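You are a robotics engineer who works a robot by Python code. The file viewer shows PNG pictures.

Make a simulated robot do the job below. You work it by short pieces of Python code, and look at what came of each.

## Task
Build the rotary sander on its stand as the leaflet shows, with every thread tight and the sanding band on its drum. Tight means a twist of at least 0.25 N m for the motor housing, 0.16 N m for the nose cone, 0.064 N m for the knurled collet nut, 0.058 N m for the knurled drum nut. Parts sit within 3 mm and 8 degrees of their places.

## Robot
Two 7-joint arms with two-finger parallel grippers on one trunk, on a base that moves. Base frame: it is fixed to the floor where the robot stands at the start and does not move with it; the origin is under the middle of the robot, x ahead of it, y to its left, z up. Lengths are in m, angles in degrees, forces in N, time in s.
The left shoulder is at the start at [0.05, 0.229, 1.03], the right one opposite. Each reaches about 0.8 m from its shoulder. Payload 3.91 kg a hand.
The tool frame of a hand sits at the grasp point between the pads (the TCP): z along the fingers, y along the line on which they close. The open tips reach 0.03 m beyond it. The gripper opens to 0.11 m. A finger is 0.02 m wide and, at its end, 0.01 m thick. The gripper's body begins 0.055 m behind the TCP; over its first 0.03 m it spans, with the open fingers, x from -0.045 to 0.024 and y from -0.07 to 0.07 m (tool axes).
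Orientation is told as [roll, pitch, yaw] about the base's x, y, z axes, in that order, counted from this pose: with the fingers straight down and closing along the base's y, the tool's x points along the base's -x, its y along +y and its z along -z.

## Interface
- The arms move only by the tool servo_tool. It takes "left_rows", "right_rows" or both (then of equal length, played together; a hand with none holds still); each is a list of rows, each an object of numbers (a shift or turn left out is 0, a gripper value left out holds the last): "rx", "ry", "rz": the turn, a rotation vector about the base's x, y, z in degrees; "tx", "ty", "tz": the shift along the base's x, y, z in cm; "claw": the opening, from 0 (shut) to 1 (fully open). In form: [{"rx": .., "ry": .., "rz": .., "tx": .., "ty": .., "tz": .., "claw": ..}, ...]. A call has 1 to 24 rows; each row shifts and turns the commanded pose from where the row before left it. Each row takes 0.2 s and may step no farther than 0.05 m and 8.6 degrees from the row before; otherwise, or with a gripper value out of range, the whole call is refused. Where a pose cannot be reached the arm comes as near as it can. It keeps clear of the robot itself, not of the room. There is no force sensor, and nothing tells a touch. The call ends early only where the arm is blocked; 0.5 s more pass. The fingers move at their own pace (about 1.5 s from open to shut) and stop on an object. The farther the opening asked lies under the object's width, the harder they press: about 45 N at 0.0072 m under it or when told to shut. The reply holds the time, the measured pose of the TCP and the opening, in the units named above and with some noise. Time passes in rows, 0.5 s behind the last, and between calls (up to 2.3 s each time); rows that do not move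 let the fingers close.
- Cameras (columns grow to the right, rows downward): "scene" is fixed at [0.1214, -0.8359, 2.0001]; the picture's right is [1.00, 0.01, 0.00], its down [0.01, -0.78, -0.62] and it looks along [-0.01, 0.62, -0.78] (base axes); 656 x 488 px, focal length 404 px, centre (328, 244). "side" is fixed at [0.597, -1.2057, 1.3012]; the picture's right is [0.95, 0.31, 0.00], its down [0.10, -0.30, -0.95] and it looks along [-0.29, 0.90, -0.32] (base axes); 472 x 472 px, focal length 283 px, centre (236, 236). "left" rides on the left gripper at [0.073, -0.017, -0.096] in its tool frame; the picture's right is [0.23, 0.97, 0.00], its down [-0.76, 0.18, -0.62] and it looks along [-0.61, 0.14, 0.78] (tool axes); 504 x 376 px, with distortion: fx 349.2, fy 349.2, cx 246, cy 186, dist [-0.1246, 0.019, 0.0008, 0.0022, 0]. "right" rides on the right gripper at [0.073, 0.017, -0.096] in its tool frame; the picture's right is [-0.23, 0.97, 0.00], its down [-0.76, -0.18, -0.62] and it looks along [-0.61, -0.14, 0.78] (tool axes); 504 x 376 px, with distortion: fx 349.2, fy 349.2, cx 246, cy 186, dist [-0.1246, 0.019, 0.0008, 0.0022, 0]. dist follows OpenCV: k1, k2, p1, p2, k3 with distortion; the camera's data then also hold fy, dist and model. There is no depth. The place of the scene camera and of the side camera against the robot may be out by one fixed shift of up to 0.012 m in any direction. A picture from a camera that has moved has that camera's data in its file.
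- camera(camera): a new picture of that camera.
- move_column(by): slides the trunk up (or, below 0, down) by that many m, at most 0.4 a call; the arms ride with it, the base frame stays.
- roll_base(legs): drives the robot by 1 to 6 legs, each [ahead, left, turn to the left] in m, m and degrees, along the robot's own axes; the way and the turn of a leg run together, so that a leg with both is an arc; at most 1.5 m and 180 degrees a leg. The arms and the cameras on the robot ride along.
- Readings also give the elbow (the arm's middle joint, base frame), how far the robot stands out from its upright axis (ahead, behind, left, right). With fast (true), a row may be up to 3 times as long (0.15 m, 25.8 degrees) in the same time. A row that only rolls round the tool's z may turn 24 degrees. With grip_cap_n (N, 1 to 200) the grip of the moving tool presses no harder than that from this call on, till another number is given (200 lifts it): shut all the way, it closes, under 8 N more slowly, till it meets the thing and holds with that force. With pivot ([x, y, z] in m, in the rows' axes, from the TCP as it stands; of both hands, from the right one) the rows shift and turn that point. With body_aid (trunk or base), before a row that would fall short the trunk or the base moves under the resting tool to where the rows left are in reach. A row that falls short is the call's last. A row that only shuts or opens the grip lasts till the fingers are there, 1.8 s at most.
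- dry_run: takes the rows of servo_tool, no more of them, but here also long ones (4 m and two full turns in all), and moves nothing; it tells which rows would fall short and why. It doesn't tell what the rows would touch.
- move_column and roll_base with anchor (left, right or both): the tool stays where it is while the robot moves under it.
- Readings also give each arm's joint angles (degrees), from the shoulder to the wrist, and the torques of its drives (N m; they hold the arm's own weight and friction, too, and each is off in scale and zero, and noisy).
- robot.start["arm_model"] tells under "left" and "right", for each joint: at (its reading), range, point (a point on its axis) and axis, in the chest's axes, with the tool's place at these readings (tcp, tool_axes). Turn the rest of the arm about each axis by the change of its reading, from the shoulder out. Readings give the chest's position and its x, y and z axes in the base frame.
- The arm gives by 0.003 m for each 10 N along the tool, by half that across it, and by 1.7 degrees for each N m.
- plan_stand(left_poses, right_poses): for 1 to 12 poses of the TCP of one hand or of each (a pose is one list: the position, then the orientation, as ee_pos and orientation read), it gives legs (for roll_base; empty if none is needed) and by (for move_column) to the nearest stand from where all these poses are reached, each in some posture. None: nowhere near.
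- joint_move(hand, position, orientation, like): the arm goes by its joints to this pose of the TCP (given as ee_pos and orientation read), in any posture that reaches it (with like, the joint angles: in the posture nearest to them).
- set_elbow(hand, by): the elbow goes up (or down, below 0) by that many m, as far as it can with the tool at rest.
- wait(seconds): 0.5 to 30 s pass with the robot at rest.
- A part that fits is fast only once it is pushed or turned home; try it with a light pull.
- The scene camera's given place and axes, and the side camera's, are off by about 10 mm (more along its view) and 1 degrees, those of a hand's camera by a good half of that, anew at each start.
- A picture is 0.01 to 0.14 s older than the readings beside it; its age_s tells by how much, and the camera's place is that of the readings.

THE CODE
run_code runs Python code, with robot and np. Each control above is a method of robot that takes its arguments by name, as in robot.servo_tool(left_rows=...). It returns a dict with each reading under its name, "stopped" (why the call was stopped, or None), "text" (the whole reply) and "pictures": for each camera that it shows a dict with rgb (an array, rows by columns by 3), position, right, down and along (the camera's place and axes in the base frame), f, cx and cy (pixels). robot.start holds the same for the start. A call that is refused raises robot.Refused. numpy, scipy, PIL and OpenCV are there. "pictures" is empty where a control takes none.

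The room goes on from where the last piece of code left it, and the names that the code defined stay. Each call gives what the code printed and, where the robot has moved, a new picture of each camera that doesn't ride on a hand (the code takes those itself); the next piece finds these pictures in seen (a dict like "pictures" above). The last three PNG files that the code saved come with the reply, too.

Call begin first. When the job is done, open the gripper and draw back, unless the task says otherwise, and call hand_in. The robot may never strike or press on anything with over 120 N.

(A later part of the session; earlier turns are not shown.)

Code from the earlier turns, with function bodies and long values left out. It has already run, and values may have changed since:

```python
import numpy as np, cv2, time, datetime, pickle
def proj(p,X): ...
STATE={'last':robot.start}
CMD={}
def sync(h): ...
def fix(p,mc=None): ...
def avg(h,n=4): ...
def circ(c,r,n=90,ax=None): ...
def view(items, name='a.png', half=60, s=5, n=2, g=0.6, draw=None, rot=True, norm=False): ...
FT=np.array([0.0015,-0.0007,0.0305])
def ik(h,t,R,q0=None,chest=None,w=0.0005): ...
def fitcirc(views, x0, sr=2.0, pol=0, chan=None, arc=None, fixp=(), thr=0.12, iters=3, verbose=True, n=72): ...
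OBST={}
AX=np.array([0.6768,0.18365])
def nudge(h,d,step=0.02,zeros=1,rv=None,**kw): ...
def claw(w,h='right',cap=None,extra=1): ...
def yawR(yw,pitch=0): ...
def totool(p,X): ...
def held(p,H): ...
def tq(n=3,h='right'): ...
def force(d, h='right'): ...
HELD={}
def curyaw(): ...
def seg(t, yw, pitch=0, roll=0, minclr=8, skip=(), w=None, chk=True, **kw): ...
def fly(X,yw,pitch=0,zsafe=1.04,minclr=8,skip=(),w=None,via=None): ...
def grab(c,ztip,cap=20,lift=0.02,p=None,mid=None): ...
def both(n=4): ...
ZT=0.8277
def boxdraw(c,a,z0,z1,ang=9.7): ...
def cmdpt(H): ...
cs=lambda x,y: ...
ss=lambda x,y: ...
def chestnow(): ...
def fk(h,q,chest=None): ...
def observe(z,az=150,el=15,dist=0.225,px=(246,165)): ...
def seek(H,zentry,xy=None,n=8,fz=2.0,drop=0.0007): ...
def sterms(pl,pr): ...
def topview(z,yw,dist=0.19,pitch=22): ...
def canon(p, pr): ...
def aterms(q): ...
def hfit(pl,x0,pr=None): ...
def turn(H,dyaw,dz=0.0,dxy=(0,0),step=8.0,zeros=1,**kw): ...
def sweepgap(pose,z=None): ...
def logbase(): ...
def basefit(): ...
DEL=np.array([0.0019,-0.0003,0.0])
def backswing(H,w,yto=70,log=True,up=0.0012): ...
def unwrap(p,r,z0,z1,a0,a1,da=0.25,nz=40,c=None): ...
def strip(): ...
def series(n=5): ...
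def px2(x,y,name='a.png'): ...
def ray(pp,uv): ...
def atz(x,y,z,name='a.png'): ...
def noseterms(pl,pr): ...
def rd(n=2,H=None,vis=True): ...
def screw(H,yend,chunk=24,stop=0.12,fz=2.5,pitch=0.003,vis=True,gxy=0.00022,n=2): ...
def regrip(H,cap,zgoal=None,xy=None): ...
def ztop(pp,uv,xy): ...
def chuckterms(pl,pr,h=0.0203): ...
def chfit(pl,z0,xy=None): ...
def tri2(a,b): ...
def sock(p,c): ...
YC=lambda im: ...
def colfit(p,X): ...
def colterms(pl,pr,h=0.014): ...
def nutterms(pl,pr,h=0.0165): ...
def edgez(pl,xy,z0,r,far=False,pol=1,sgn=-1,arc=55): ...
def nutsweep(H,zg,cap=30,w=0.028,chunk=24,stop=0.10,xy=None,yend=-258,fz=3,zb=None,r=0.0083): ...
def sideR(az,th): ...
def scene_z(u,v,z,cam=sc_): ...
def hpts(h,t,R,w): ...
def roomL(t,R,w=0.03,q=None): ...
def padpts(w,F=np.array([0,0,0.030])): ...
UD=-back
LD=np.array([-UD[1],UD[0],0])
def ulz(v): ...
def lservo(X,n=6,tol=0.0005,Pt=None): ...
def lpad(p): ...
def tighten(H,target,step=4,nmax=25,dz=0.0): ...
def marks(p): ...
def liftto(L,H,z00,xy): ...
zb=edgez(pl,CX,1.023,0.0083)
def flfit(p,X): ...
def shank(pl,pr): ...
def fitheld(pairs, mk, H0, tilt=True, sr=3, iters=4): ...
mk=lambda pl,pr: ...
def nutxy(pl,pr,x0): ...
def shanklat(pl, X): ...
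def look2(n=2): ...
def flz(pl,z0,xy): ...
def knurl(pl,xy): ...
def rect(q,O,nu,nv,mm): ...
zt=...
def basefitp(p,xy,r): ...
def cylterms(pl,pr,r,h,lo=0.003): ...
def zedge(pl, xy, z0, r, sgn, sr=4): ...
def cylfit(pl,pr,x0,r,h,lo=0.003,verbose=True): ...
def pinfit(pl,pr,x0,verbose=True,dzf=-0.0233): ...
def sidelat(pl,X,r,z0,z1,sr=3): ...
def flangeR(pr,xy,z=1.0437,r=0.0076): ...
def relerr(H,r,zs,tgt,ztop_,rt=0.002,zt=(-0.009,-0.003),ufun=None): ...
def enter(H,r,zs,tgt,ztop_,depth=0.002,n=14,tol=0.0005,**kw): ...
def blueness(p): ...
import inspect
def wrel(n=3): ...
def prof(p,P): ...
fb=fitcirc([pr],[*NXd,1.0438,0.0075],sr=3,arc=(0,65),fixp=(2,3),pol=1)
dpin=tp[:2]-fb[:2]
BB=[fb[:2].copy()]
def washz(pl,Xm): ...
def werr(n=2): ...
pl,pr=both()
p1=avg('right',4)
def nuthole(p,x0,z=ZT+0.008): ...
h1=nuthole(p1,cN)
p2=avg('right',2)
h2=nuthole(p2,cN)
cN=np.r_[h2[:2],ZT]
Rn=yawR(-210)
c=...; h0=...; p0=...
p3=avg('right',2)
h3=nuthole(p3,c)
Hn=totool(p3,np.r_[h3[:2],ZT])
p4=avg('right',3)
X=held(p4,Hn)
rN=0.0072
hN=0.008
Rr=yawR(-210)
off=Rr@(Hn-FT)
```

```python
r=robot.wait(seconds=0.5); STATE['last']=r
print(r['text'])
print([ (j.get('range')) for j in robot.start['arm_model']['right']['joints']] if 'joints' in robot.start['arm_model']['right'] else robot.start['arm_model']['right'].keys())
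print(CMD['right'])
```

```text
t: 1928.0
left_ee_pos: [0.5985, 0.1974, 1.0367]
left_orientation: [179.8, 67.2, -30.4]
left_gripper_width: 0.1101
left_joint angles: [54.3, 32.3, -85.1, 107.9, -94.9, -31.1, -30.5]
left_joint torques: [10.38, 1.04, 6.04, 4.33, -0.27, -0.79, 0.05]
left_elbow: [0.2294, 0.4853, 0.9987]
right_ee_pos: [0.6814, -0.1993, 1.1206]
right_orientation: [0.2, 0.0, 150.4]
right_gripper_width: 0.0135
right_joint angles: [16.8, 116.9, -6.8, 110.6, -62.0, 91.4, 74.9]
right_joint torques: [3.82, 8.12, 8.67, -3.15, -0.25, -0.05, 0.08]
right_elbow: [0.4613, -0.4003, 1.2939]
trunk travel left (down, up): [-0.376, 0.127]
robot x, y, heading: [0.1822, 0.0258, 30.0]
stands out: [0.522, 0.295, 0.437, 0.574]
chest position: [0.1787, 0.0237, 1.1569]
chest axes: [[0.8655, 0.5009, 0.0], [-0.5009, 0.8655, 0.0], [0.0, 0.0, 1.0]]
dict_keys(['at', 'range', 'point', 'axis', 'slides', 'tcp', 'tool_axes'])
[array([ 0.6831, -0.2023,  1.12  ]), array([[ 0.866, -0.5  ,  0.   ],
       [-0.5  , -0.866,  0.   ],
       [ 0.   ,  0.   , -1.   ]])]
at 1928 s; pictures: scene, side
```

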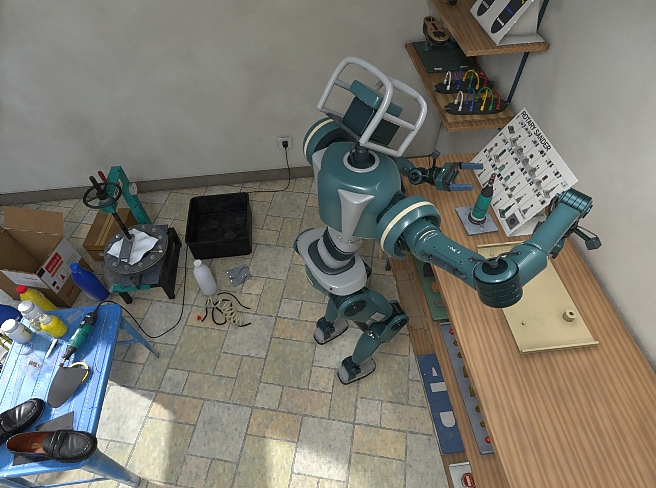

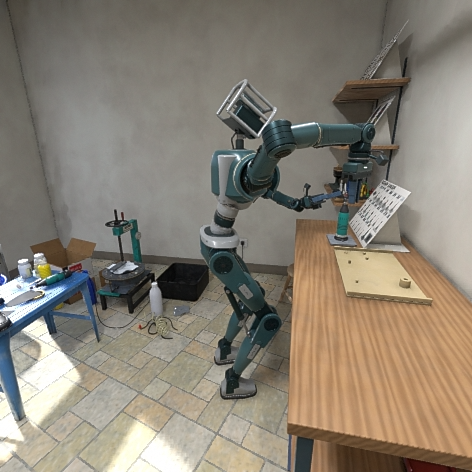

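```python
r=robot.set_elbow(hand='right',by=-0.12); STATE['last']=r
print(r['stopped'], r['right_joint angles'], r['right_elbow'], r['right_ee_pos'], r['right_orientation'], r['right_gripper_width'], r['chest position'])
print(r['text'][:300])
print(robot.start['arm_model']['right']['range'])
```

```text
None [0.8, 94.0, 27.0, 110.0, -75.8, 114.7, 83.7] [0.5077, -0.4079, 1.181] [0.6814, -0.1998, 1.1205] [0.2, 0.1, 150.3] 0.0135 [0.1806, 0.0233, 1.1513]
t: 1929.7
left_ee_pos: [0.5987, 0.1973, 1.0374]
left_orientation: [179.9, 67.2, -30.4]
left_gripper_width: 0.1101
left_joint angles: [54.5, 32.5, -84.4, 108.6, -93.6, -30.4, -31.6]
left_joint torques: [9.87, 0.83, 5.84, 4.15, -0.33, -0.88, 0.11]
left_elbow: [0.2258, 0.4865, 0.9953]
right_ee_pos: [0.
[[-66.0, 170.0], [-23.0, 147.0], [-147.0, 147.0], [2.0, 144.0], [-164.0, 164.0], [-115.0, 115.0], [-172.0, 172.0]]
at 1930 s; pictures: scene, side
```

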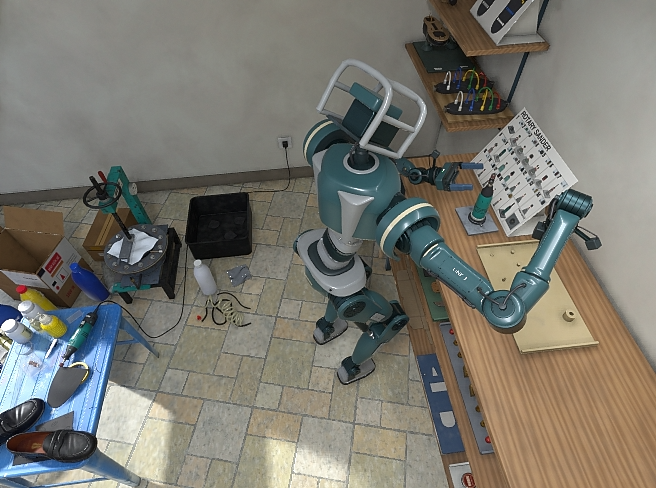

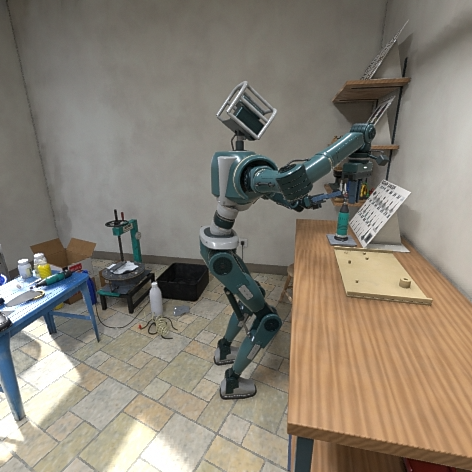

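```python
q=np.array(STATE['last']['right_joint angles']); o=fk('right',q); print(type(o), [np.shape(a) for a in o]); print(o[0])
Rr=yawR(-210)
def pathrep(qa,qb):
    out=[]
    for s in np.linspace(0,1,11):
        o=fk('right',qa+(qb-qa)*s); out.append((o[0].round(3).tolist(), round(float(np.degrees(np.arccos(-o[1][2,2]))),1)))
    return out
for tgt,q0 in (([0.6814,-0.1998,1.1205],[90,90,-80,110,-70,95,80]),([0.72,-0.10,1.13],[100,70,-85,105,-70,95,85]),([0.70,-0.05,1.13],[100,60,-85,105,-70,95,95])):
    s=ik('right',np.array(tgt),Rr,q0=np.array(q0,float)); print(tgt,s)
    qb=np.array(s[0]); 
    for row in pathrep(q,qb): print('   ',row)
```

```text
<class 'tuple'> [(3,), (3, 3), (7, 3)]
[ 0.6825 -0.2008  1.1209]
[0.6814, -0.1998, 1.1205] (array([ 17.8263, 113.5063,  -4.3133, 110.3345, -63.8164,  95.3285,  77.0255]), np.float64(0.00022915132785738068))
    ([0.682, -0.201, 1.121], 0.3)
    ([0.683, -0.197, 1.121], 0.5)
    ([0.683, -0.193, 1.122], 0.6)
    ([0.683, -0.191, 1.122], 0.8)
    ([0.683, -0.19, 1.122], 0.8)
    ([0.683, -0.189, 1.121], 0.9)
    ([0.682, -0.19, 1.121], 0.9)
    ([0.682, -0.191, 1.121], 0.8)
    ([0.682, -0.193, 1.121], 0.6)
    ([0.682, -0.196, 1.121], 0.3)
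    ([0.681, -0.2, 1.12], 0.0)
[0.72, -0.1, 1.13] (array([111.4341,  69.8774, -85.1056, 100.6984, -77.3306, 113.    ,  93.7892]), np.float64(2.193441850511556e-05))
    ([0.682, -0.201, 1.121], 0.3)
    ([0.685, -0.203, 1.112], 2.6)
    ([0.688, -0.2, 1.103], 5.3)
    ([0.692, -0.191, 1.096], 7.6)
    ([0.696, -0.178, 1.091], 9.3)
    ([0.7, -0.163, 1.089], 10.1)
    ([0.704, -0.146, 1.091], 10.0)
    ([0.708, -0.13, 1.096], 8.9)
    ([0.712, -0.116, 1.104], 6.8)
    ([0.716, -0.106, 1.116], 3.8)
    ([0.72, -0.1, 1.13], 0.0)
[0.7, -0.05, 1.13] (array([110.3937,  63.6169, -84.277 , 102.9687, -74.9878, 111.0459, 102.6766]), np.float64(1.3537360580000182e-05))
    ([0.682, -0.201, 1.121], 0.3)
    ([0.684, -0.2, 1.109], 3.4)
    ([0.686, -0.193, 1.098], 6.8)
    ([0.689, -0.179, 1.09], 9.7)
    ([0.692, -0.16, 1.084], 11.8)
    ([0.694, -0.138, 1.083], 12.8)
    ([0.696, -0.115, 1.086], 12.7)
    ([0.697, -0.093, 1.092], 11.3)
    ([0.698, -0.074, 1.102], 8.6)
    ([0.698, -0.059, 1.115], 4.8)
    ([0.7, -0.05, 1.13], 0.0)
at 1930 s; pictures: none, as the robot has not moved
```

```python
r=robot.joint_move(hand='right',position=[0.70,-0.05,1.13],orientation=[0,0,150],like=[105,64,-85,103,-74,100,102]); STATE['last']=r
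print(r['stopped'], r['right_joint angles'], r['right_elbow'], r['right_ee_pos'], r['right_orientation'], r['right_gripper_width'], r['chest position'])
sync('right'); print(CMD['right'], curyaw())
print(r['left_ee_pos'],r['left_orientation'])
```

```text
Traceback (most recent call last):
  File "code256", line 1, in <module>
    r=robot.joint_move(hand='right',position=[0.70,-0.05,1.13],orientation=[0,0,150],like=[105,64,-85,103,-74,100,102]); STATE['last']=r
Refused: it found no way there; nothing moved
at 1930 s; pictures: scene, side
```

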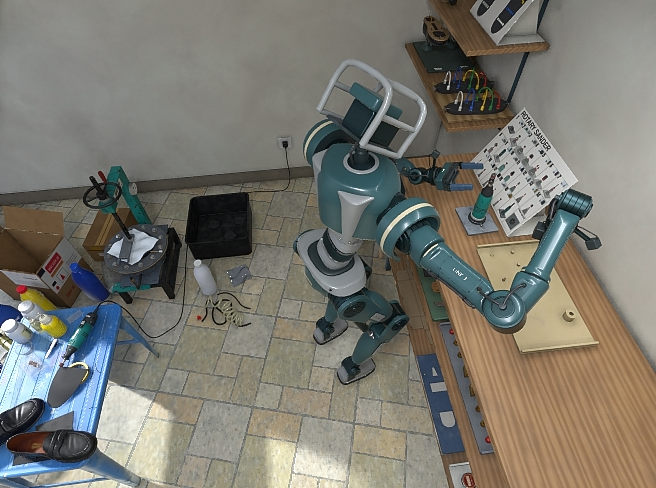

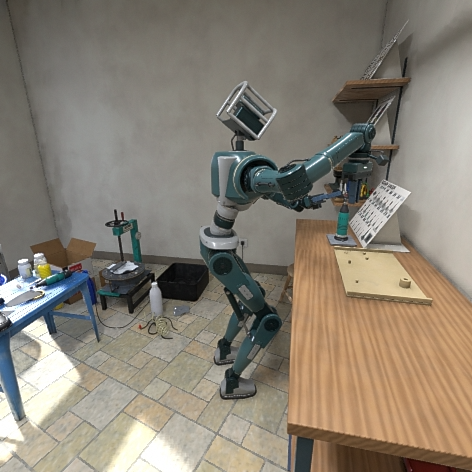

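```python
for tgt,q0 in (([0.76,-0.15,1.03],[95,72,-90,95,-85,90,80]),([0.74,-0.08,1.05],[95,65,-90,95,-80,92,90]),([0.78,-0.10,1.06],[95,62,-90,85,-80,92,85])):
    s=ik('right',np.array(tgt),Rr,q0=np.array(q0,float)); qb=np.array(s[0]); print(tgt,qb.round(1),s[1])
    pth=pathrep(q,qb); print('   minz',min(a[0][2] for a in pth),'max tilt',max(a[1] for a in pth), pth[5])
try:
    r=robot.joint_move(hand='right',position=[0.76,-0.15,1.03],orientation=[0,0,150],like=[95,72,-90,95,-85,90,80]); STATE['last']=r
    print(r['stopped'], r['right_joint angles'], r['right_elbow'], r['right_ee_pos'], r['right_orientation'], r['right_gripper_width'], r['chest position'])
    sync('right'); print(CMD['right'], curyaw())
except robot.Refused as ex: print('refused',ex)
```

```text
[0.76, -0.15, 1.03] [ 99.3  78.1 -88.4  98.9 -86.4 100.3  81.2] 8.277250254705134e-06
   minz 1.03 max tilt 6.4 ([0.718, -0.186, 1.056], 6.4)
[0.74, -0.08, 1.05] [101.6  69.4 -88.2 101.5 -83.4 101.5  92.9] 1.0223826406373196e-05
   minz 1.043 max tilt 9.9 ([0.71, -0.154, 1.053], 9.9)
[0.78, -0.1, 1.06] [102.6  67.8 -88.7  91.3 -84.8 102.9  84.2] 1.005202354111842e-05
   minz 1.044 max tilt 11.2 ([0.727, -0.165, 1.053], 11.2)
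refused it found no way there; nothing moved
at 1930 s; pictures: scene, side
```

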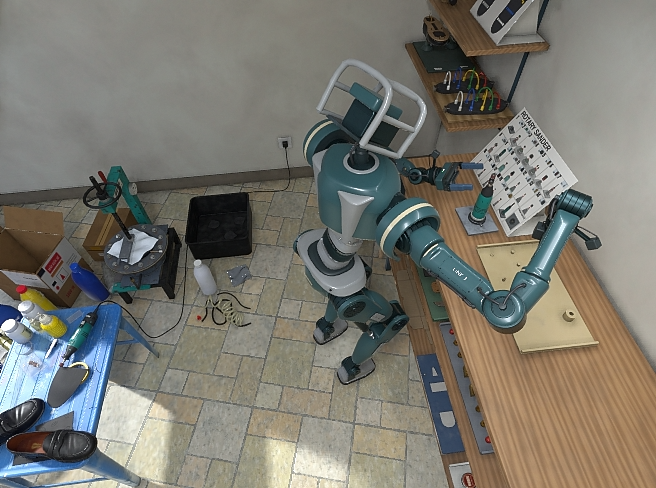

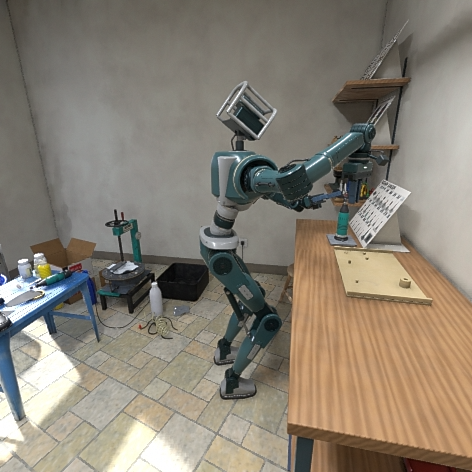

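```python
sync('right')
for k in range(4):
    nudge('right',[0.01,0,-0.04],step=0.02)
    r=STATE['last']; print(r['right_joint angles'], r['right_elbow'], r['right_ee_pos'], r['chest position'])
```

```text
[-0.9, 89.8, 24.0, 111.3, -81.5, 111.7, 82.5] [0.5083, -0.4053, 1.155] [0.6929, -0.2004, 1.0792] [0.1808, 0.0233, 1.1514]
[-2.9, 85.9, 21.4, 111.5, -87.1, 108.9, 80.8] [0.5089, -0.4071, 1.1351] [0.7019, -0.2002, 1.0415] [0.1808, 0.0234, 1.1514]
[-5.5, 85.3, 16.6, 110.2, -90.7, 102.1, 78.9] [0.5066, -0.4065, 1.1299] [0.7142, -0.199, 1.0] [0.1808, 0.0234, 1.1514]
[-7.1, 85.7, 10.6, 108.6, -93.0, 94.8, 77.5] [0.508, -0.4091, 1.1303] [0.7228, -0.2006, 0.963] [0.1807, 0.0234, 1.1514]
at 1934 s; pictures: scene, side
```

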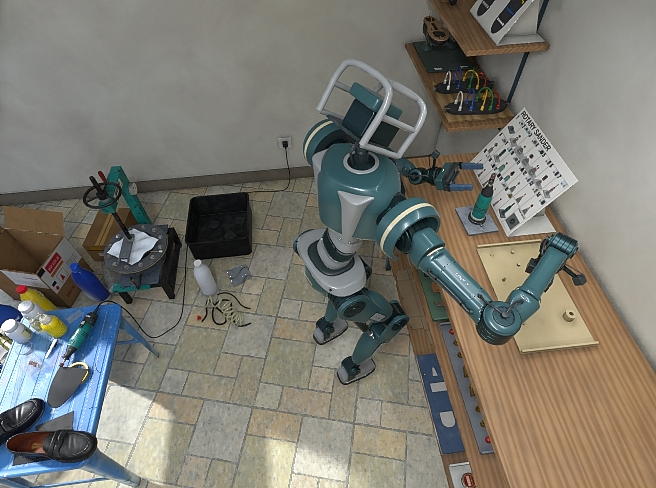

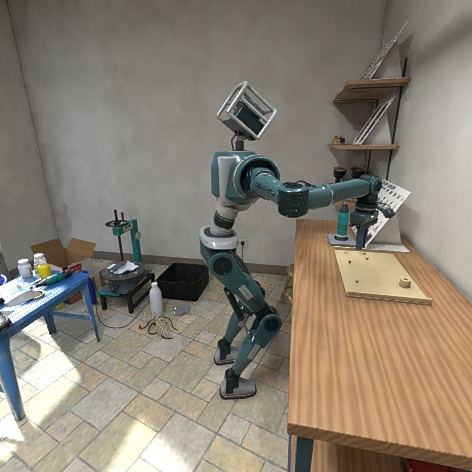

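```python
q=np.array(STATE['last']['right_joint angles'])
cands=(([0.7228,-0.2006,0.963],[92,88,-90,108,-92,92,77]),([0.74,-0.17,0.98],[95,80,-90,102,-90,92,80]),([0.74,-0.12,1.0],[97,74,-90,102,-88,92,85]))
for tgt,q0 in cands:
    s=ik('right',np.array(tgt),Rr,q0=np.array(q0,float)); qb=np.array(s[0]); print(tgt,qb.round(1),s[1])
    pth=pathrep(q,qb); print('   minz',min(a[0][2] for a in pth),'max tilt',max(a[1] for a in pth), pth[5])
for tgt,q0 in cands:
    try:
        r=robot.joint_move(hand='right',position=tgt,orientation=[0,0,150],like=q0); STATE['last']=r
        print(r['stopped'], r['right_joint angles'], r['right_elbow'], r['right_ee_pos'], r['right_orientation'], r['right_gripper_width'], r['chest position'])
        sync('right'); print(CMD['right'], curyaw()); break
    except robot.Refused as ex: print('refused',ex)
```

```text
[0.7228, -0.2006, 0.963] [ 91.2  90.8 -90.9 108.8 -89.9  90.3  78.1] 3.38395496156821e-06
   minz 0.963 max tilt 1.0 ([0.726, -0.191, 0.967], 0.9)
[0.74, -0.17, 0.98] [ 94.   84.4 -90.9 105.2 -88.8  92.9  80.9] 4.676318672744559e-06
   minz 0.962 max tilt 1.6 ([0.73, -0.175, 0.965], 1.6)
[0.74, -0.12, 1.0] [ 96.7  76.9 -90.8 104.7 -87.   95.2  87.9] 4.661208428716673e-06
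   minz 0.959 max tilt 4.7 ([0.726, -0.15, 0.964], 4.7)
None [23.7, 91.8, -23.0, 108.8, -88.3, 90.4, 78.3] [0.5083, -0.4115, 1.1503] [0.7231, -0.2017, 0.9613] [0.3, 0.1, 149.8] 0.0135 [0.1799, 0.0234, 1.1397]
[array([ 0.7236, -0.2024,  0.962 ]), array([[ 0.8643, -0.503 , -0.0011],
       [-0.503 , -0.8643, -0.0054],
       [ 0.0017,  0.0052, -1.    ]])] -210.20052360329464
at 1938 s; pictures: scene, side
```

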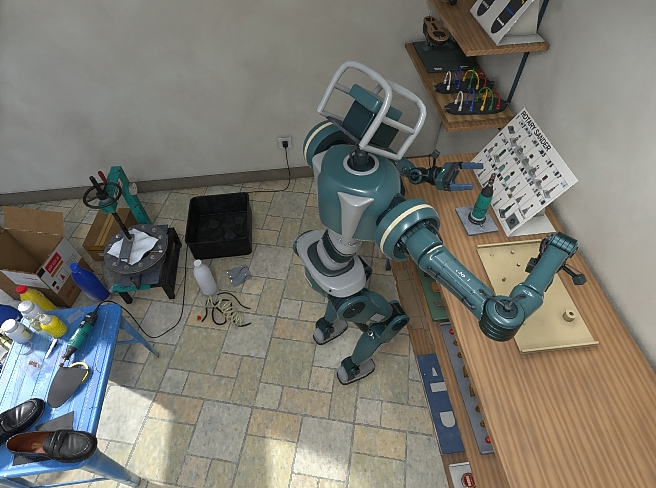

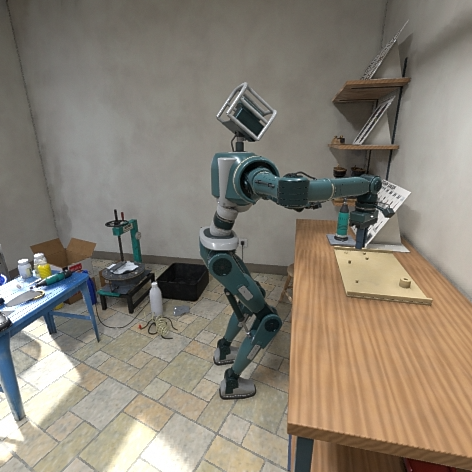

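```python
q=np.array(STATE['last']['right_joint angles'])
cands=(([0.74,-0.12,1.0],[97,76,-90,104,-87,95,88]),([0.74,-0.06,1.0],[97,66,-90,102,-85,92,92]),([0.78,-0.10,0.98],[95,68,-92,92,-87,90,80]))
for tgt,q0 in cands:
    s=ik('right',np.array(tgt),Rr,q0=np.array(q0,float)); qb=np.array(s[0]); print(tgt,qb.round(1),s[1])
    pth=pathrep(q,qb); print('   minz',min(a[0][2] for a in pth),'max tilt',max(a[1] for a in pth), pth[5])
for tgt,q0 in cands:
    try:
        r=robot.joint_move(hand='right',position=tgt,orientation=[0,0,150],like=q0); STATE['last']=r
        print(r['stopped'], r['right_joint angles'], r['right_elbow'], r['right_ee_pos'], r['right_orientation'], r['right_gripper_width'], r['chest position'])
        sync('right'); print(CMD['right'], curyaw()); break
    except robot.Refused as ex: print('refused',ex)
print(STATE['last']['left_ee_pos'],STATE['last']['left_joint angles'])
```

```text
[0.74, -0.12, 1.0] [ 97.7  76.6 -89.7 104.2 -86.4  97.   87.9] 1.5502168567329043e-06
   minz 0.958 max tilt 4.3 ([0.726, -0.158, 0.962], 4.3)
[0.74, -0.06, 1.0] [ 97.9  67.3 -90.7 102.  -85.6  95.7  95. ] 3.893055907896069e-06
   minz 0.95 max tilt 7.2 ([0.726, -0.126, 0.953], 7.2)
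[0.78, -0.1, 0.98] [ 96.1  69.6 -92.3  93.8 -87.7  93.2  84.3] 5.774024793566799e-06
   minz 0.943 max tilt 6.3 ([0.743, -0.149, 0.943], 6.3)
None [88.4, 76.6, -79.9, 104.4, -88.2, 98.5, 88.3] [0.566, -0.3598, 1.1435] [0.7395, -0.1209, 0.9987] [0.1, 0.0, 149.8] 0.0135 [0.1795, 0.0238, 1.1429]
[array([ 0.74  , -0.1216,  0.9994]), array([[ 0.8643, -0.503 , -0.0009],
       [-0.503 , -0.8643, -0.0015],
       [ 0.    ,  0.0017, -1.    ]])] -210.20000000000005
[0.5987, 0.1974, 1.0369] [54.9, 32.6, -84.0, 109.2, -92.1, -29.8, -32.7]
at 1941 s; pictures: scene, side
```

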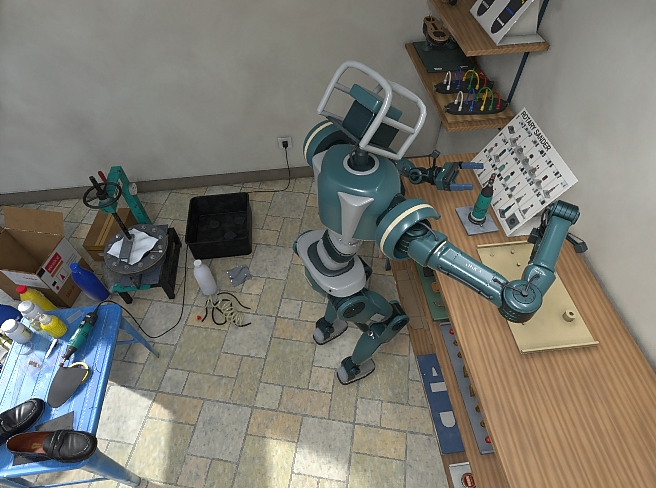

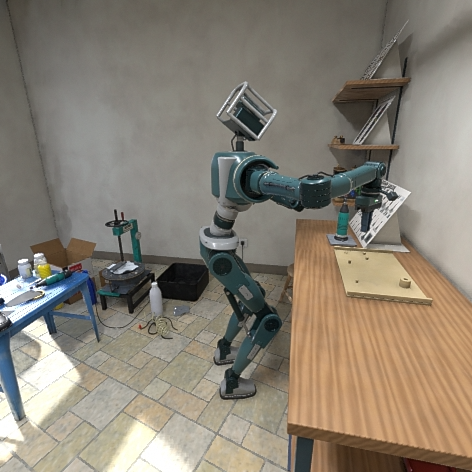

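```python
r=robot.move_column(by=0.014,anchor='both'); STATE['last']=r
print(r['stopped'], r['right_joint angles'], r['right_ee_pos'], r['left_ee_pos'], r['left_orientation'], r['chest position'])
sync('right'); print(CMD['left'])
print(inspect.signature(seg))
seg(np.array([0.72,-0.03,1.06]),-210); print(STATE['last']['right_joint angles'])
seg(np.array([0.70,0.04,1.12]),-210); print(STATE['last']['right_joint angles'], STATE['last']['chest position'])
```

```text
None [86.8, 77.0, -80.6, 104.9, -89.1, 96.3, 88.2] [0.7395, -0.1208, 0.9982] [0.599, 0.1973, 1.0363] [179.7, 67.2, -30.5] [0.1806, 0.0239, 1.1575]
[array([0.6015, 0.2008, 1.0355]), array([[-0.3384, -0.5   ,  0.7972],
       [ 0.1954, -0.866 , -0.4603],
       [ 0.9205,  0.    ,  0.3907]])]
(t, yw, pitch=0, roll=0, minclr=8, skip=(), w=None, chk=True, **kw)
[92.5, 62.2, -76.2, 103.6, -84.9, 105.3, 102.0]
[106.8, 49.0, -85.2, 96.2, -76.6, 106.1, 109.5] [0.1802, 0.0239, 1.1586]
at 1944 s; pictures: scene, side
```

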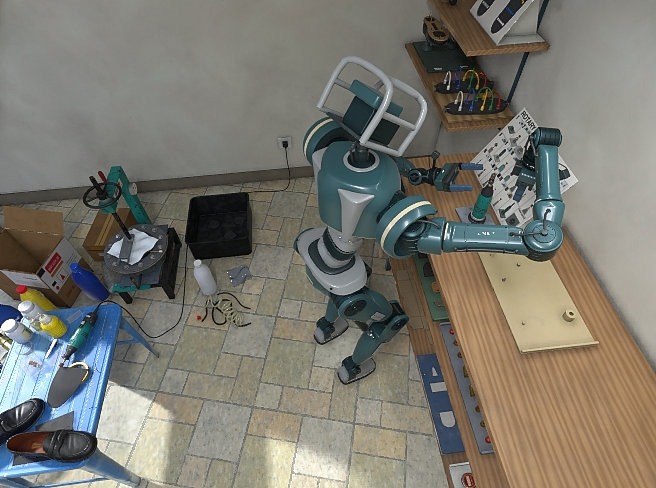

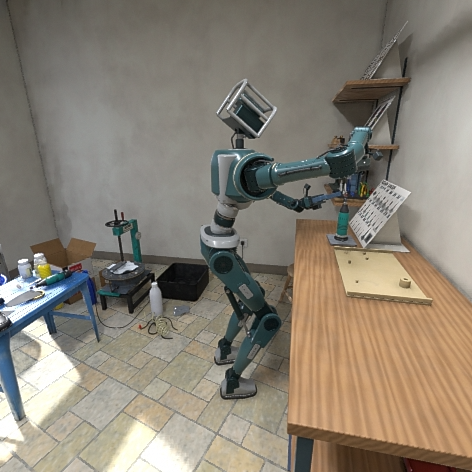

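```python
Rr=yawR(-210); off=Rr@(Hn-FT)
fly(np.array([0.6757-off[0]+0.001,0.1840-off[1],1.0795]),-210,zsafe=1.12,minclr=3)
pl,pr=both()
X=held(pr,Hn); print(X, STATE['last']['right_gripper_width'])
zb=zedge(pl,X[:2],X[2],rN-0.0006,-1); zt=zedge(pl,X[:2],X[2]+hN,rN-0.0006,1); print(zb,zt)
print(sidelat(pl,X,rN,0.0006,0.0016))
fb=fitcirc([pr],[*BB[0],1.0438,0.0075],sr=3,arc=(0,55),fixp=(2,3),pol=1); print(fb[:2]+dpin)
view([(pl,X+[0,0,-0.005]),(pr,X+[0,0,-0.004])],half=45,s=6,rot=False,draw=[circ(X,rN,30),circ(X+[0,0,hN],0.0021,20),circ(np.r_[fb[:2]+dpin,1.0672],0.001,12)])
```

```text
right t 1948.4 pos [0.677  0.1834 1.1089] ori [-0.4, 0.0, 150.1] w 0.0135 err mm [0. 0. 0.] deg [ 0.3 -0.2  0.1] q [104.4, 25.0, -86.1, 79.5, -79.0, 101.8, 116.2]
 loc [0, 39] corr mm [-0.45 -1.78 -0.69] deg [ 0.03  0.02 -0.15] med px 0.08
 loc [42, 67] corr mm [-1.24 -0.23  0.14] deg [0.02 0.05 0.06] med px 0.17
[0.677  0.1836 1.0753] 0.0135
1.0752059071055402 1.0835710591870602
[-0.0001 -0.0002  0.    ]
circle [0.6757 0.1843 1.0438 0.0075] n 22 med px 0.28
[0.6757 0.1836]
at 1948 s; pictures: scene, side, a.png
```

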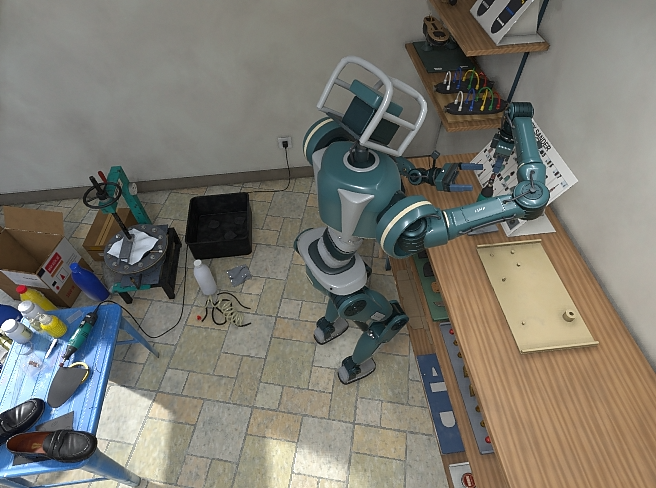

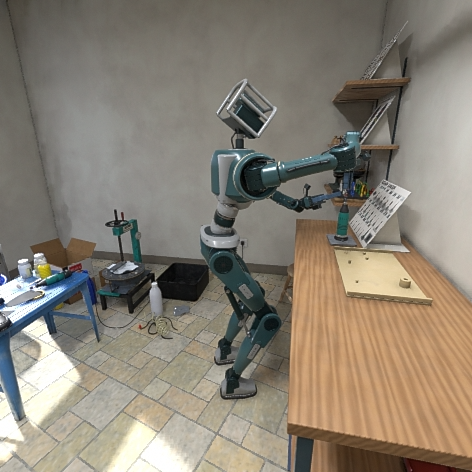

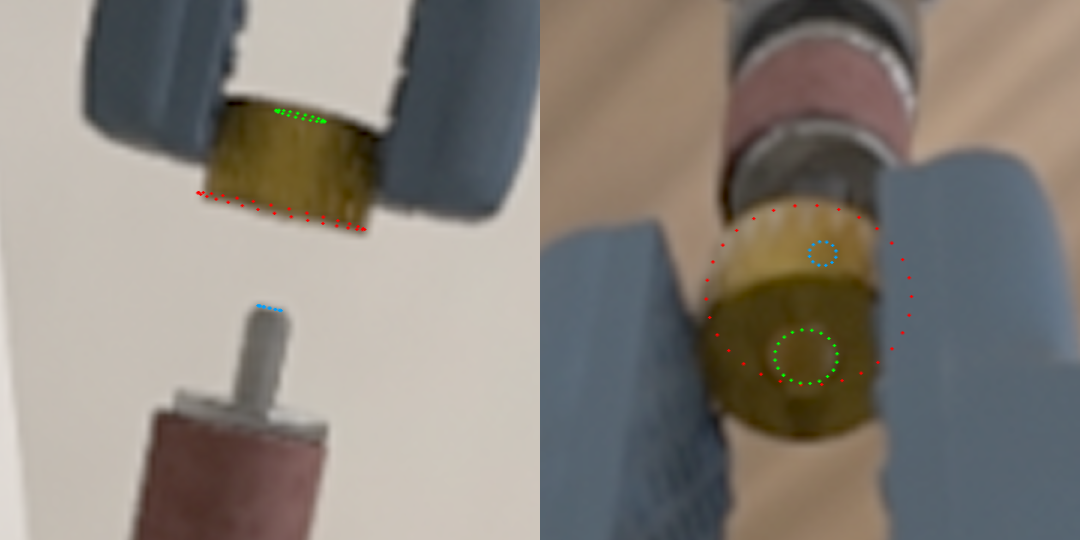

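```python
nudge('right',-UD*0.008,step=0.004)
pl,pr=both()
X=held(pr,Hn)
zb=zedge(pl,X[:2],X[2],rN-0.0006,-1); zt=zedge(pl,X[:2],X[2]+hN,rN-0.0006,1); print(X,zb,zt)
near=fitcirc([pr],[*X[:2],zb+0.0003,0.0071],sr=3,arc=(0,45),fixp=(2,3),pol=-1); 
far=fitcirc([pr],[*X[:2],zt-0.0003,0.0071],sr=3,arc=(135,180),fixp=(2,3),pol=1)
print('near',ulz(np.r_[near[:2]-X[:2],0])*1000,'far',ulz(np.r_[far[:2]-X[:2],0])*1000,'left lat',ulz(sidelat(pl,X,0.007,0.0006,0.0016))*1000)
fb=fitcirc([pr],[*BB[0],1.0438,0.0075],sr=3,arc=(0,55),fixp=(2,3),pol=1)
tp=fitcirc([pr],[*(fb[:2]+dpin),1.0672,0.001],sr=1.5,fixp=(2,),pol=1,thr=0.05)
print(ulz(np.r_[tp[:2]-fb[:2],0])*1000, 'left lat of pin',ulz(sidelat(pl,np.r_[tp[:2],1.0672],0.002,-0.007,-0.003))*1000)
view([(pr,X+[0,0,-0.006])],half=48,s=9,rot=False,draw=[circ(near[:3],0.0071,30),circ(far[:3],0.0071,30),circ(tp[:3],0.001,12),circ(fb[:3],0.0075,30)])
```

```text
loc [0, 39] corr mm [-0.41 -1.74 -0.75] deg [ 0.03  0.02 -0.14] med px 0.09
 loc [25, 65] corr mm [-0.47 -0.55 -0.38] deg [-0.06  0.05 -0.08] med px 0.26
[0.6691 0.1877 1.0748] 1.074651838127073 1.0830023857384687
circle [0.6716 0.187  1.075  0.0071] n 3 med px 0.0
circle [0.6694 0.1877 1.0827 0.0071] n 18 med px 0.01
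near [2.5723 0.6593 0.    ] far [0.3056 0.1477 0.    ] left lat [-0.0003  0.0137  0.    ]
circle [0.6756 0.1843 1.0438 0.0075] n 22 med px 0.1
circle [0.6759 0.1839 1.0672 0.001 ] n 72 med px 0.11
[ 0.4703 -0.2283  0.    ] left lat of pin [ 0.0106 -0.4622  0.    ]
at 1949 s; pictures: scene, side, a.png
```

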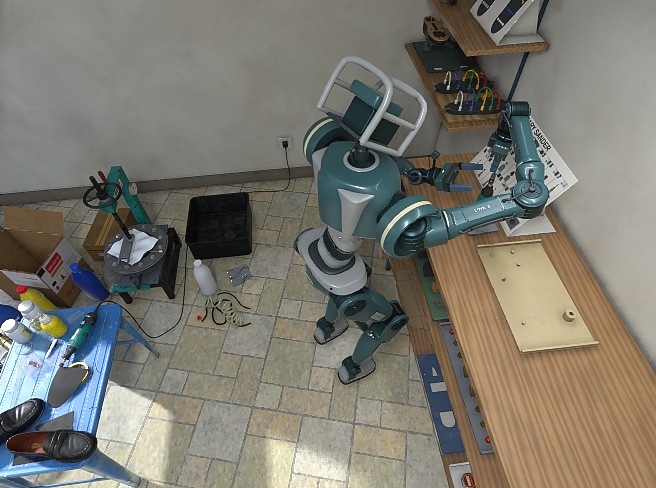

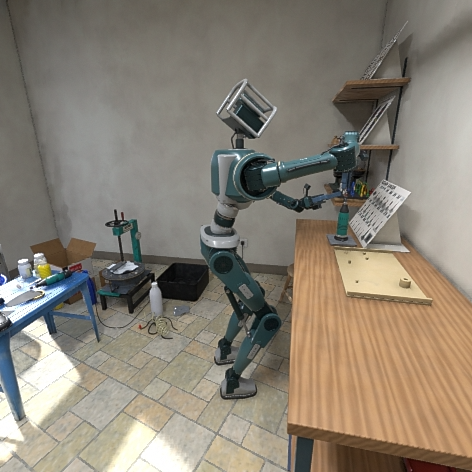

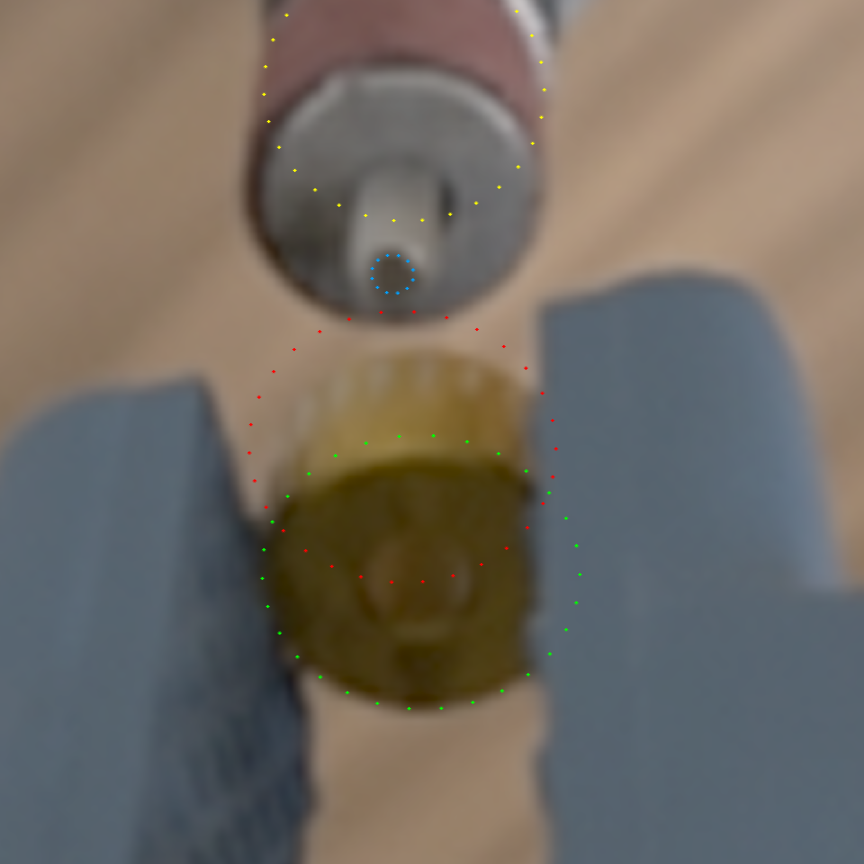

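```python
dpin=tp[:2]-fb[:2]; BB[0]=fb[:2].copy()
Hn=totool(pr,np.r_[X[:2],zb]); HELD['right']=[(Hn,rN,0,hN)]; print(Hn)
def nerr(n=2):
    pl,pr=look2(n); X=held(pr,Hn)
    fb=fitcirc([pr],[*BB[0],1.0438,0.0075],sr=3,arc=(0,55),fixp=(2,3),pol=1,verbose=False)
    g=np.r_[fb[:2]+dpin,1.0672]; e=g-X
    el=((g+sidelat(pl,g,0.002,-0.0075,-0.0045))-(X+sidelat(pl,X,0.007,0.0006,0.0016)))@LD
    er=e@LD; e=e+LD*(el-er)*0.6
    return e,pl,pr,g,X,(el,er)
nudge('right',UD*0.007,step=0.004)
for i in range(4):
    e,pl,pr,g,X,lr=nerr(); print('e ulz',(ulz(e)*1000).round(2),'l/r',(np.array(lr)*1000).round(2),'g',((g[:2]-AX)*1000).round(2))
    if e[2]>-0.0035: break
    nudge('right',[e[0],e[1],np.clip(e[2]+0.0024,-0.004,0.001)],step=0.004)
T0=tq(4); STATE['T0']=T0
for i in range(12):
    F=force(tq(2)-T0); e,pl,pr,g,X,lr=nerr(); print('e ulz',(ulz(e)*1000).round(2),'l/r',(np.array(lr)*1000).round(2),'g',((g[:2]-AX)*1000).round(2),'F',F.round(1))
    if F[2]<-1.5 or e[2]>0.0025: break
    lat=np.linalg.norm(e[:2])
    if lat<0.0006 or e[2]>0.0003: nudge('right',[e[0]*0.6,e[1]*0.6,min(e[2],0)*0.7-0.0012])
    else: nudge('right',[e[0]*0.7,e[1]*0.7,np.clip(e[2]+0.0012,-0.002,0.001)])
view([(pl,X+[0,0,-0.002]),(pr,X+[0,0,-0.002])],half=35,s=8,rot=False)
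```

```text
[ 0.0013 -0.0002  0.0336]
e ulz [ 1.08  0.83 -7.61] l/r [0.61 1.15] g [-1.    0.48]
e ulz [ 0.13 -0.17 -3.62] l/r [-0.4   0.16] g [-0.79  0.62]
e ulz [ 0.66 -0.58 -2.53] l/r [-0.72 -0.37] g [-0.78  0.26]
e ulz [ 0.1  -0.49 -2.38] l/r [-0.68 -0.2 ] g [-0.95  0.56] F [-0.1 -0.   0.5]
e ulz [ 0.12 -0.51 -0.3 ] l/r [-0.71 -0.2 ] g [-0.88  0.55] F [ 0.2 -0.1 -0.1]
e ulz [-0.29  0.22  1.08] l/r [-0.01  0.57] g [-0.86  0.36] F [ 0.1  0.  -0.3]
e ulz [-0.06  0.43  2.25] l/r [0.18 0.82] g [-0.53  0.51] F [ 0.  -0.  -0.1]
e ulz [-0.54  0.12  3.47] l/r [-0.17  0.55] g [-0.07  0.46] F [ 0.1  0.  -0.1]
at 1957 s; pictures: scene, side, a.png
```

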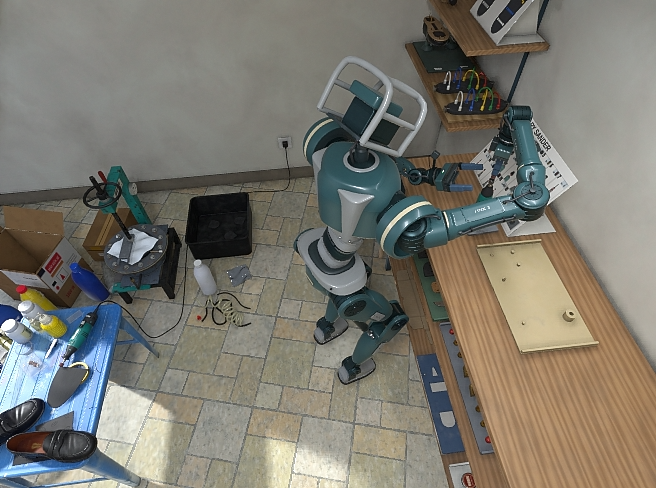

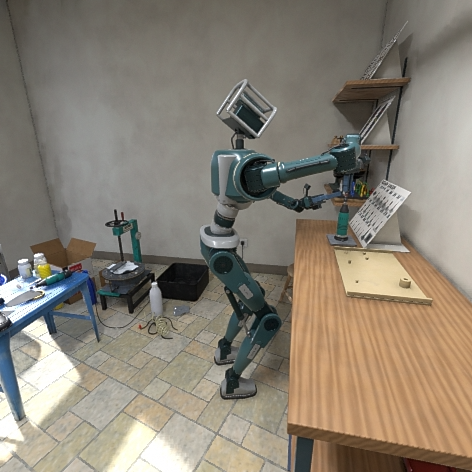

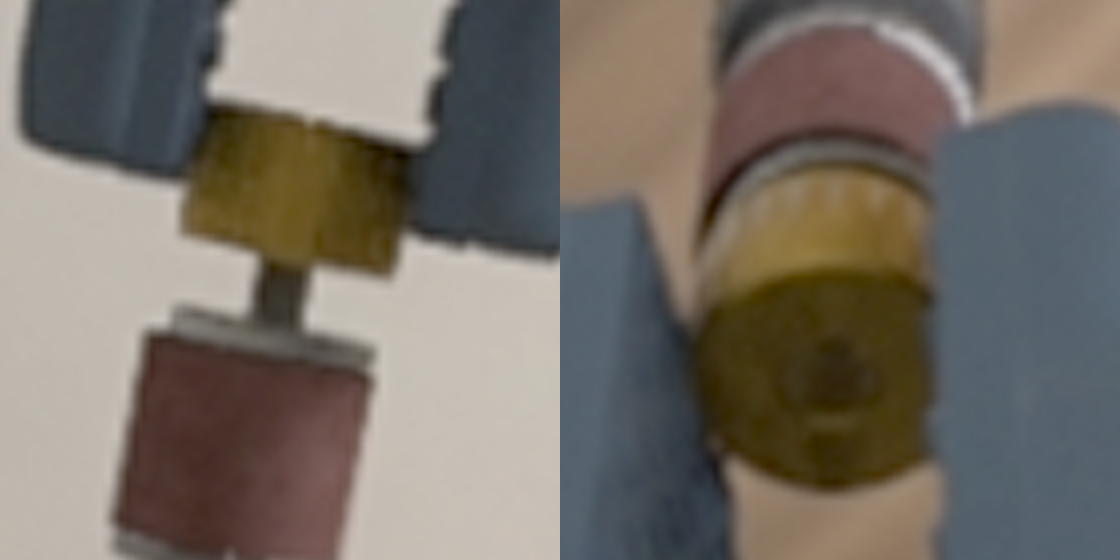

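```python
for i in range(8):
    d=np.array([0.6762,0.1838])-X[:2]
    nudge('right',[d[0]*0.5,d[1]*0.5,-0.0011])
    F=force(tq(2)-T0); e,pl,pr,g,X,lr=nerr(); print('z',X[2].round(5),'xy',((X[:2]-AX)*1000).round(2),'F',F.round(1))
    if F[2]<-2.2: break
zb=zedge(pl,X[:2],X[2],rN-0.0006,-1); print(zb)
tR=CMD['right'][0].copy(); print('gap',sweepgap(CMD['left']))
view([(pl,X+[0,0,-0.002]),(pr,X+[0,0,-0.002])],half=35,s=8,rot=False)
```

```text
z 1.06178 xy [-1.08 -0.27] F [ 0.1 -0.3  0. ]
z 1.06183 xy [-1.39 -0.12] F [ 0.1 -0.1 -2.6]
1.0614291478759632
gap 38.0
at 1960 s; pictures: scene, side, a.png
```

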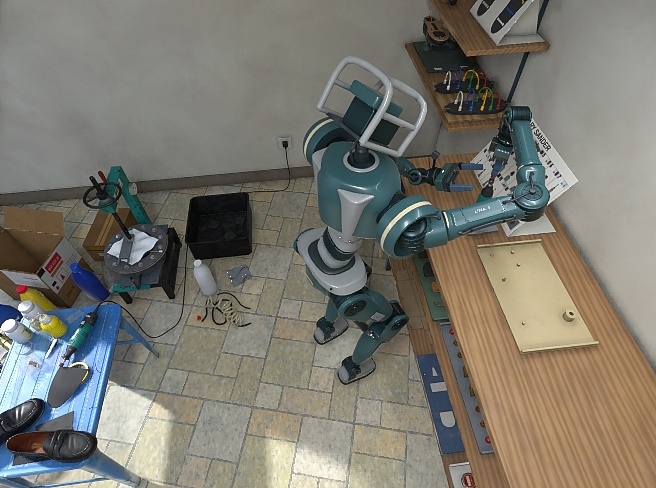

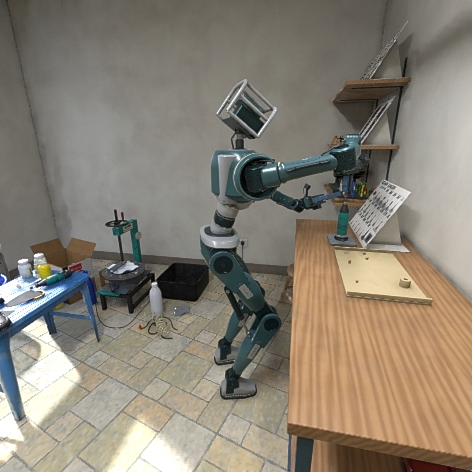

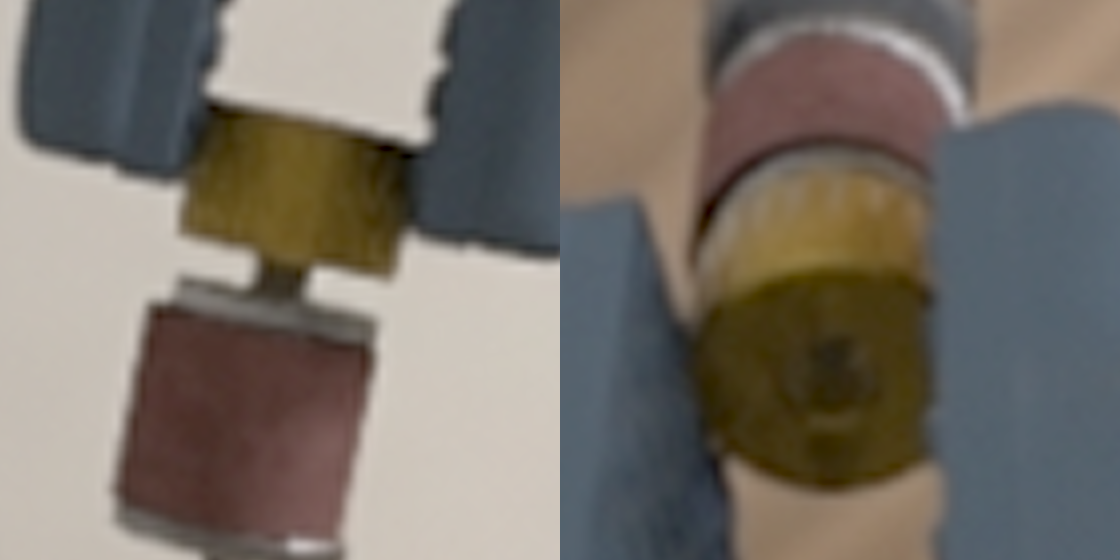

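```python
TB=lambda y,T=T0.copy():T
SX=np.array([0.6763,0.1838])
def gapz(pl):
    X=np.r_[SX,1.061]
    zt=zedge(pl,SX,STATE.get('nt',1.0697),0.0066,1); return zt
screw(Hn,-258,chunk=24,stop=0.08,fz=3,pitch=0.001,gxy=0.0004)
backswing(Hn,0.026,log=True)
pl,pr=both()
view([(pl,np.r_[SX,1.06]),(pr,np.r_[SX,1.06])],half=35,s=8,rot=False)
```

```text
-210 F [-0.  -0.2 -2.7] twist 0.000 0.000 [  -0.8    0.5 1061.8] vis [  -1.32   -0.18 1061.83] w 0.0135
-234 F [ 0.1  0.2 -3. ] twist 0.030 0.025 [  -0.4    3.5 1061.4] vis [  -1.16    1.18 1061.48] w 0.0135
-258 F [-0.  -0.2 -0.8] twist -0.020 -0.020 [   0.8    0.4 1061.2] vis [  -0.17    0.43 1061.58] w 0.0135
-258 [11.86  0.3   9.27 -1.49 -0.25 -0.04  0.09] [  1.8  -1.6 984. ] [106.0, 25.2, -90.4, 80.6, -77.2, 98.6, 164.4]
-210 [12.39  0.8   9.54 -1.12 -0.24  0.    0.08] [  1.7   2.9 983.7] [103.9, 25.2, -87.2, 80.5, -79.2, 100.2, 116.4]
-162 [11.82  0.26  9.46 -0.86 -0.28 -0.03  0.12] [  3.    3.1 984. ] [102.0, 25.2, -84.5, 80.4, -80.8, 101.8, 68.6]
-114 [11.89  0.15  9.43 -0.98 -0.25 -0.04  0.1 ] [ -0.6   3.7 985. ] [100.4, 25.0, -82.2, 80.1, -82.2, 103.3, 20.6]
-66 [12.16  0.5   9.25 -1.12 -0.28 -0.09  0.08] [ -2.6   2.5 983.8] [102.3, 25.0, -85.0, 80.0, -80.2, 101.9, -27.5]
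-18 [11.86  0.19  9.5  -1.11 -0.24 -0.04  0.07] [ -3.7   0.7 985.5] [100.7, 24.8, -82.6, 80.3, -82.1, 103.6, -75.0]
30 [11.83  0.39  9.21 -1.16 -0.26 -0.03  0.1 ] [ -3.4  -1.9 984.7] [102.0, 25.0, -84.4, 80.5, -80.9, 102.4, -123.2]
70 [12.38  0.66  9.24 -0.78 -0.22  0.01  0.12] [ -1.3  -3.3 984.6] [100.6, 25.1, -82.3, 80.6, -82.4, 103.6, -162.7]
 loc [0, 39] corr mm [-0.43 -1.69 -0.73] deg [ 0.03  0.02 -0.14] med px 0.09
 loc [27, 89] corr mm [-0.02  1.32 -0.09] deg [ 0.08 -0.02  0.05] med px 0.15
at 1980 s; pictures: scene, side, a.png
```

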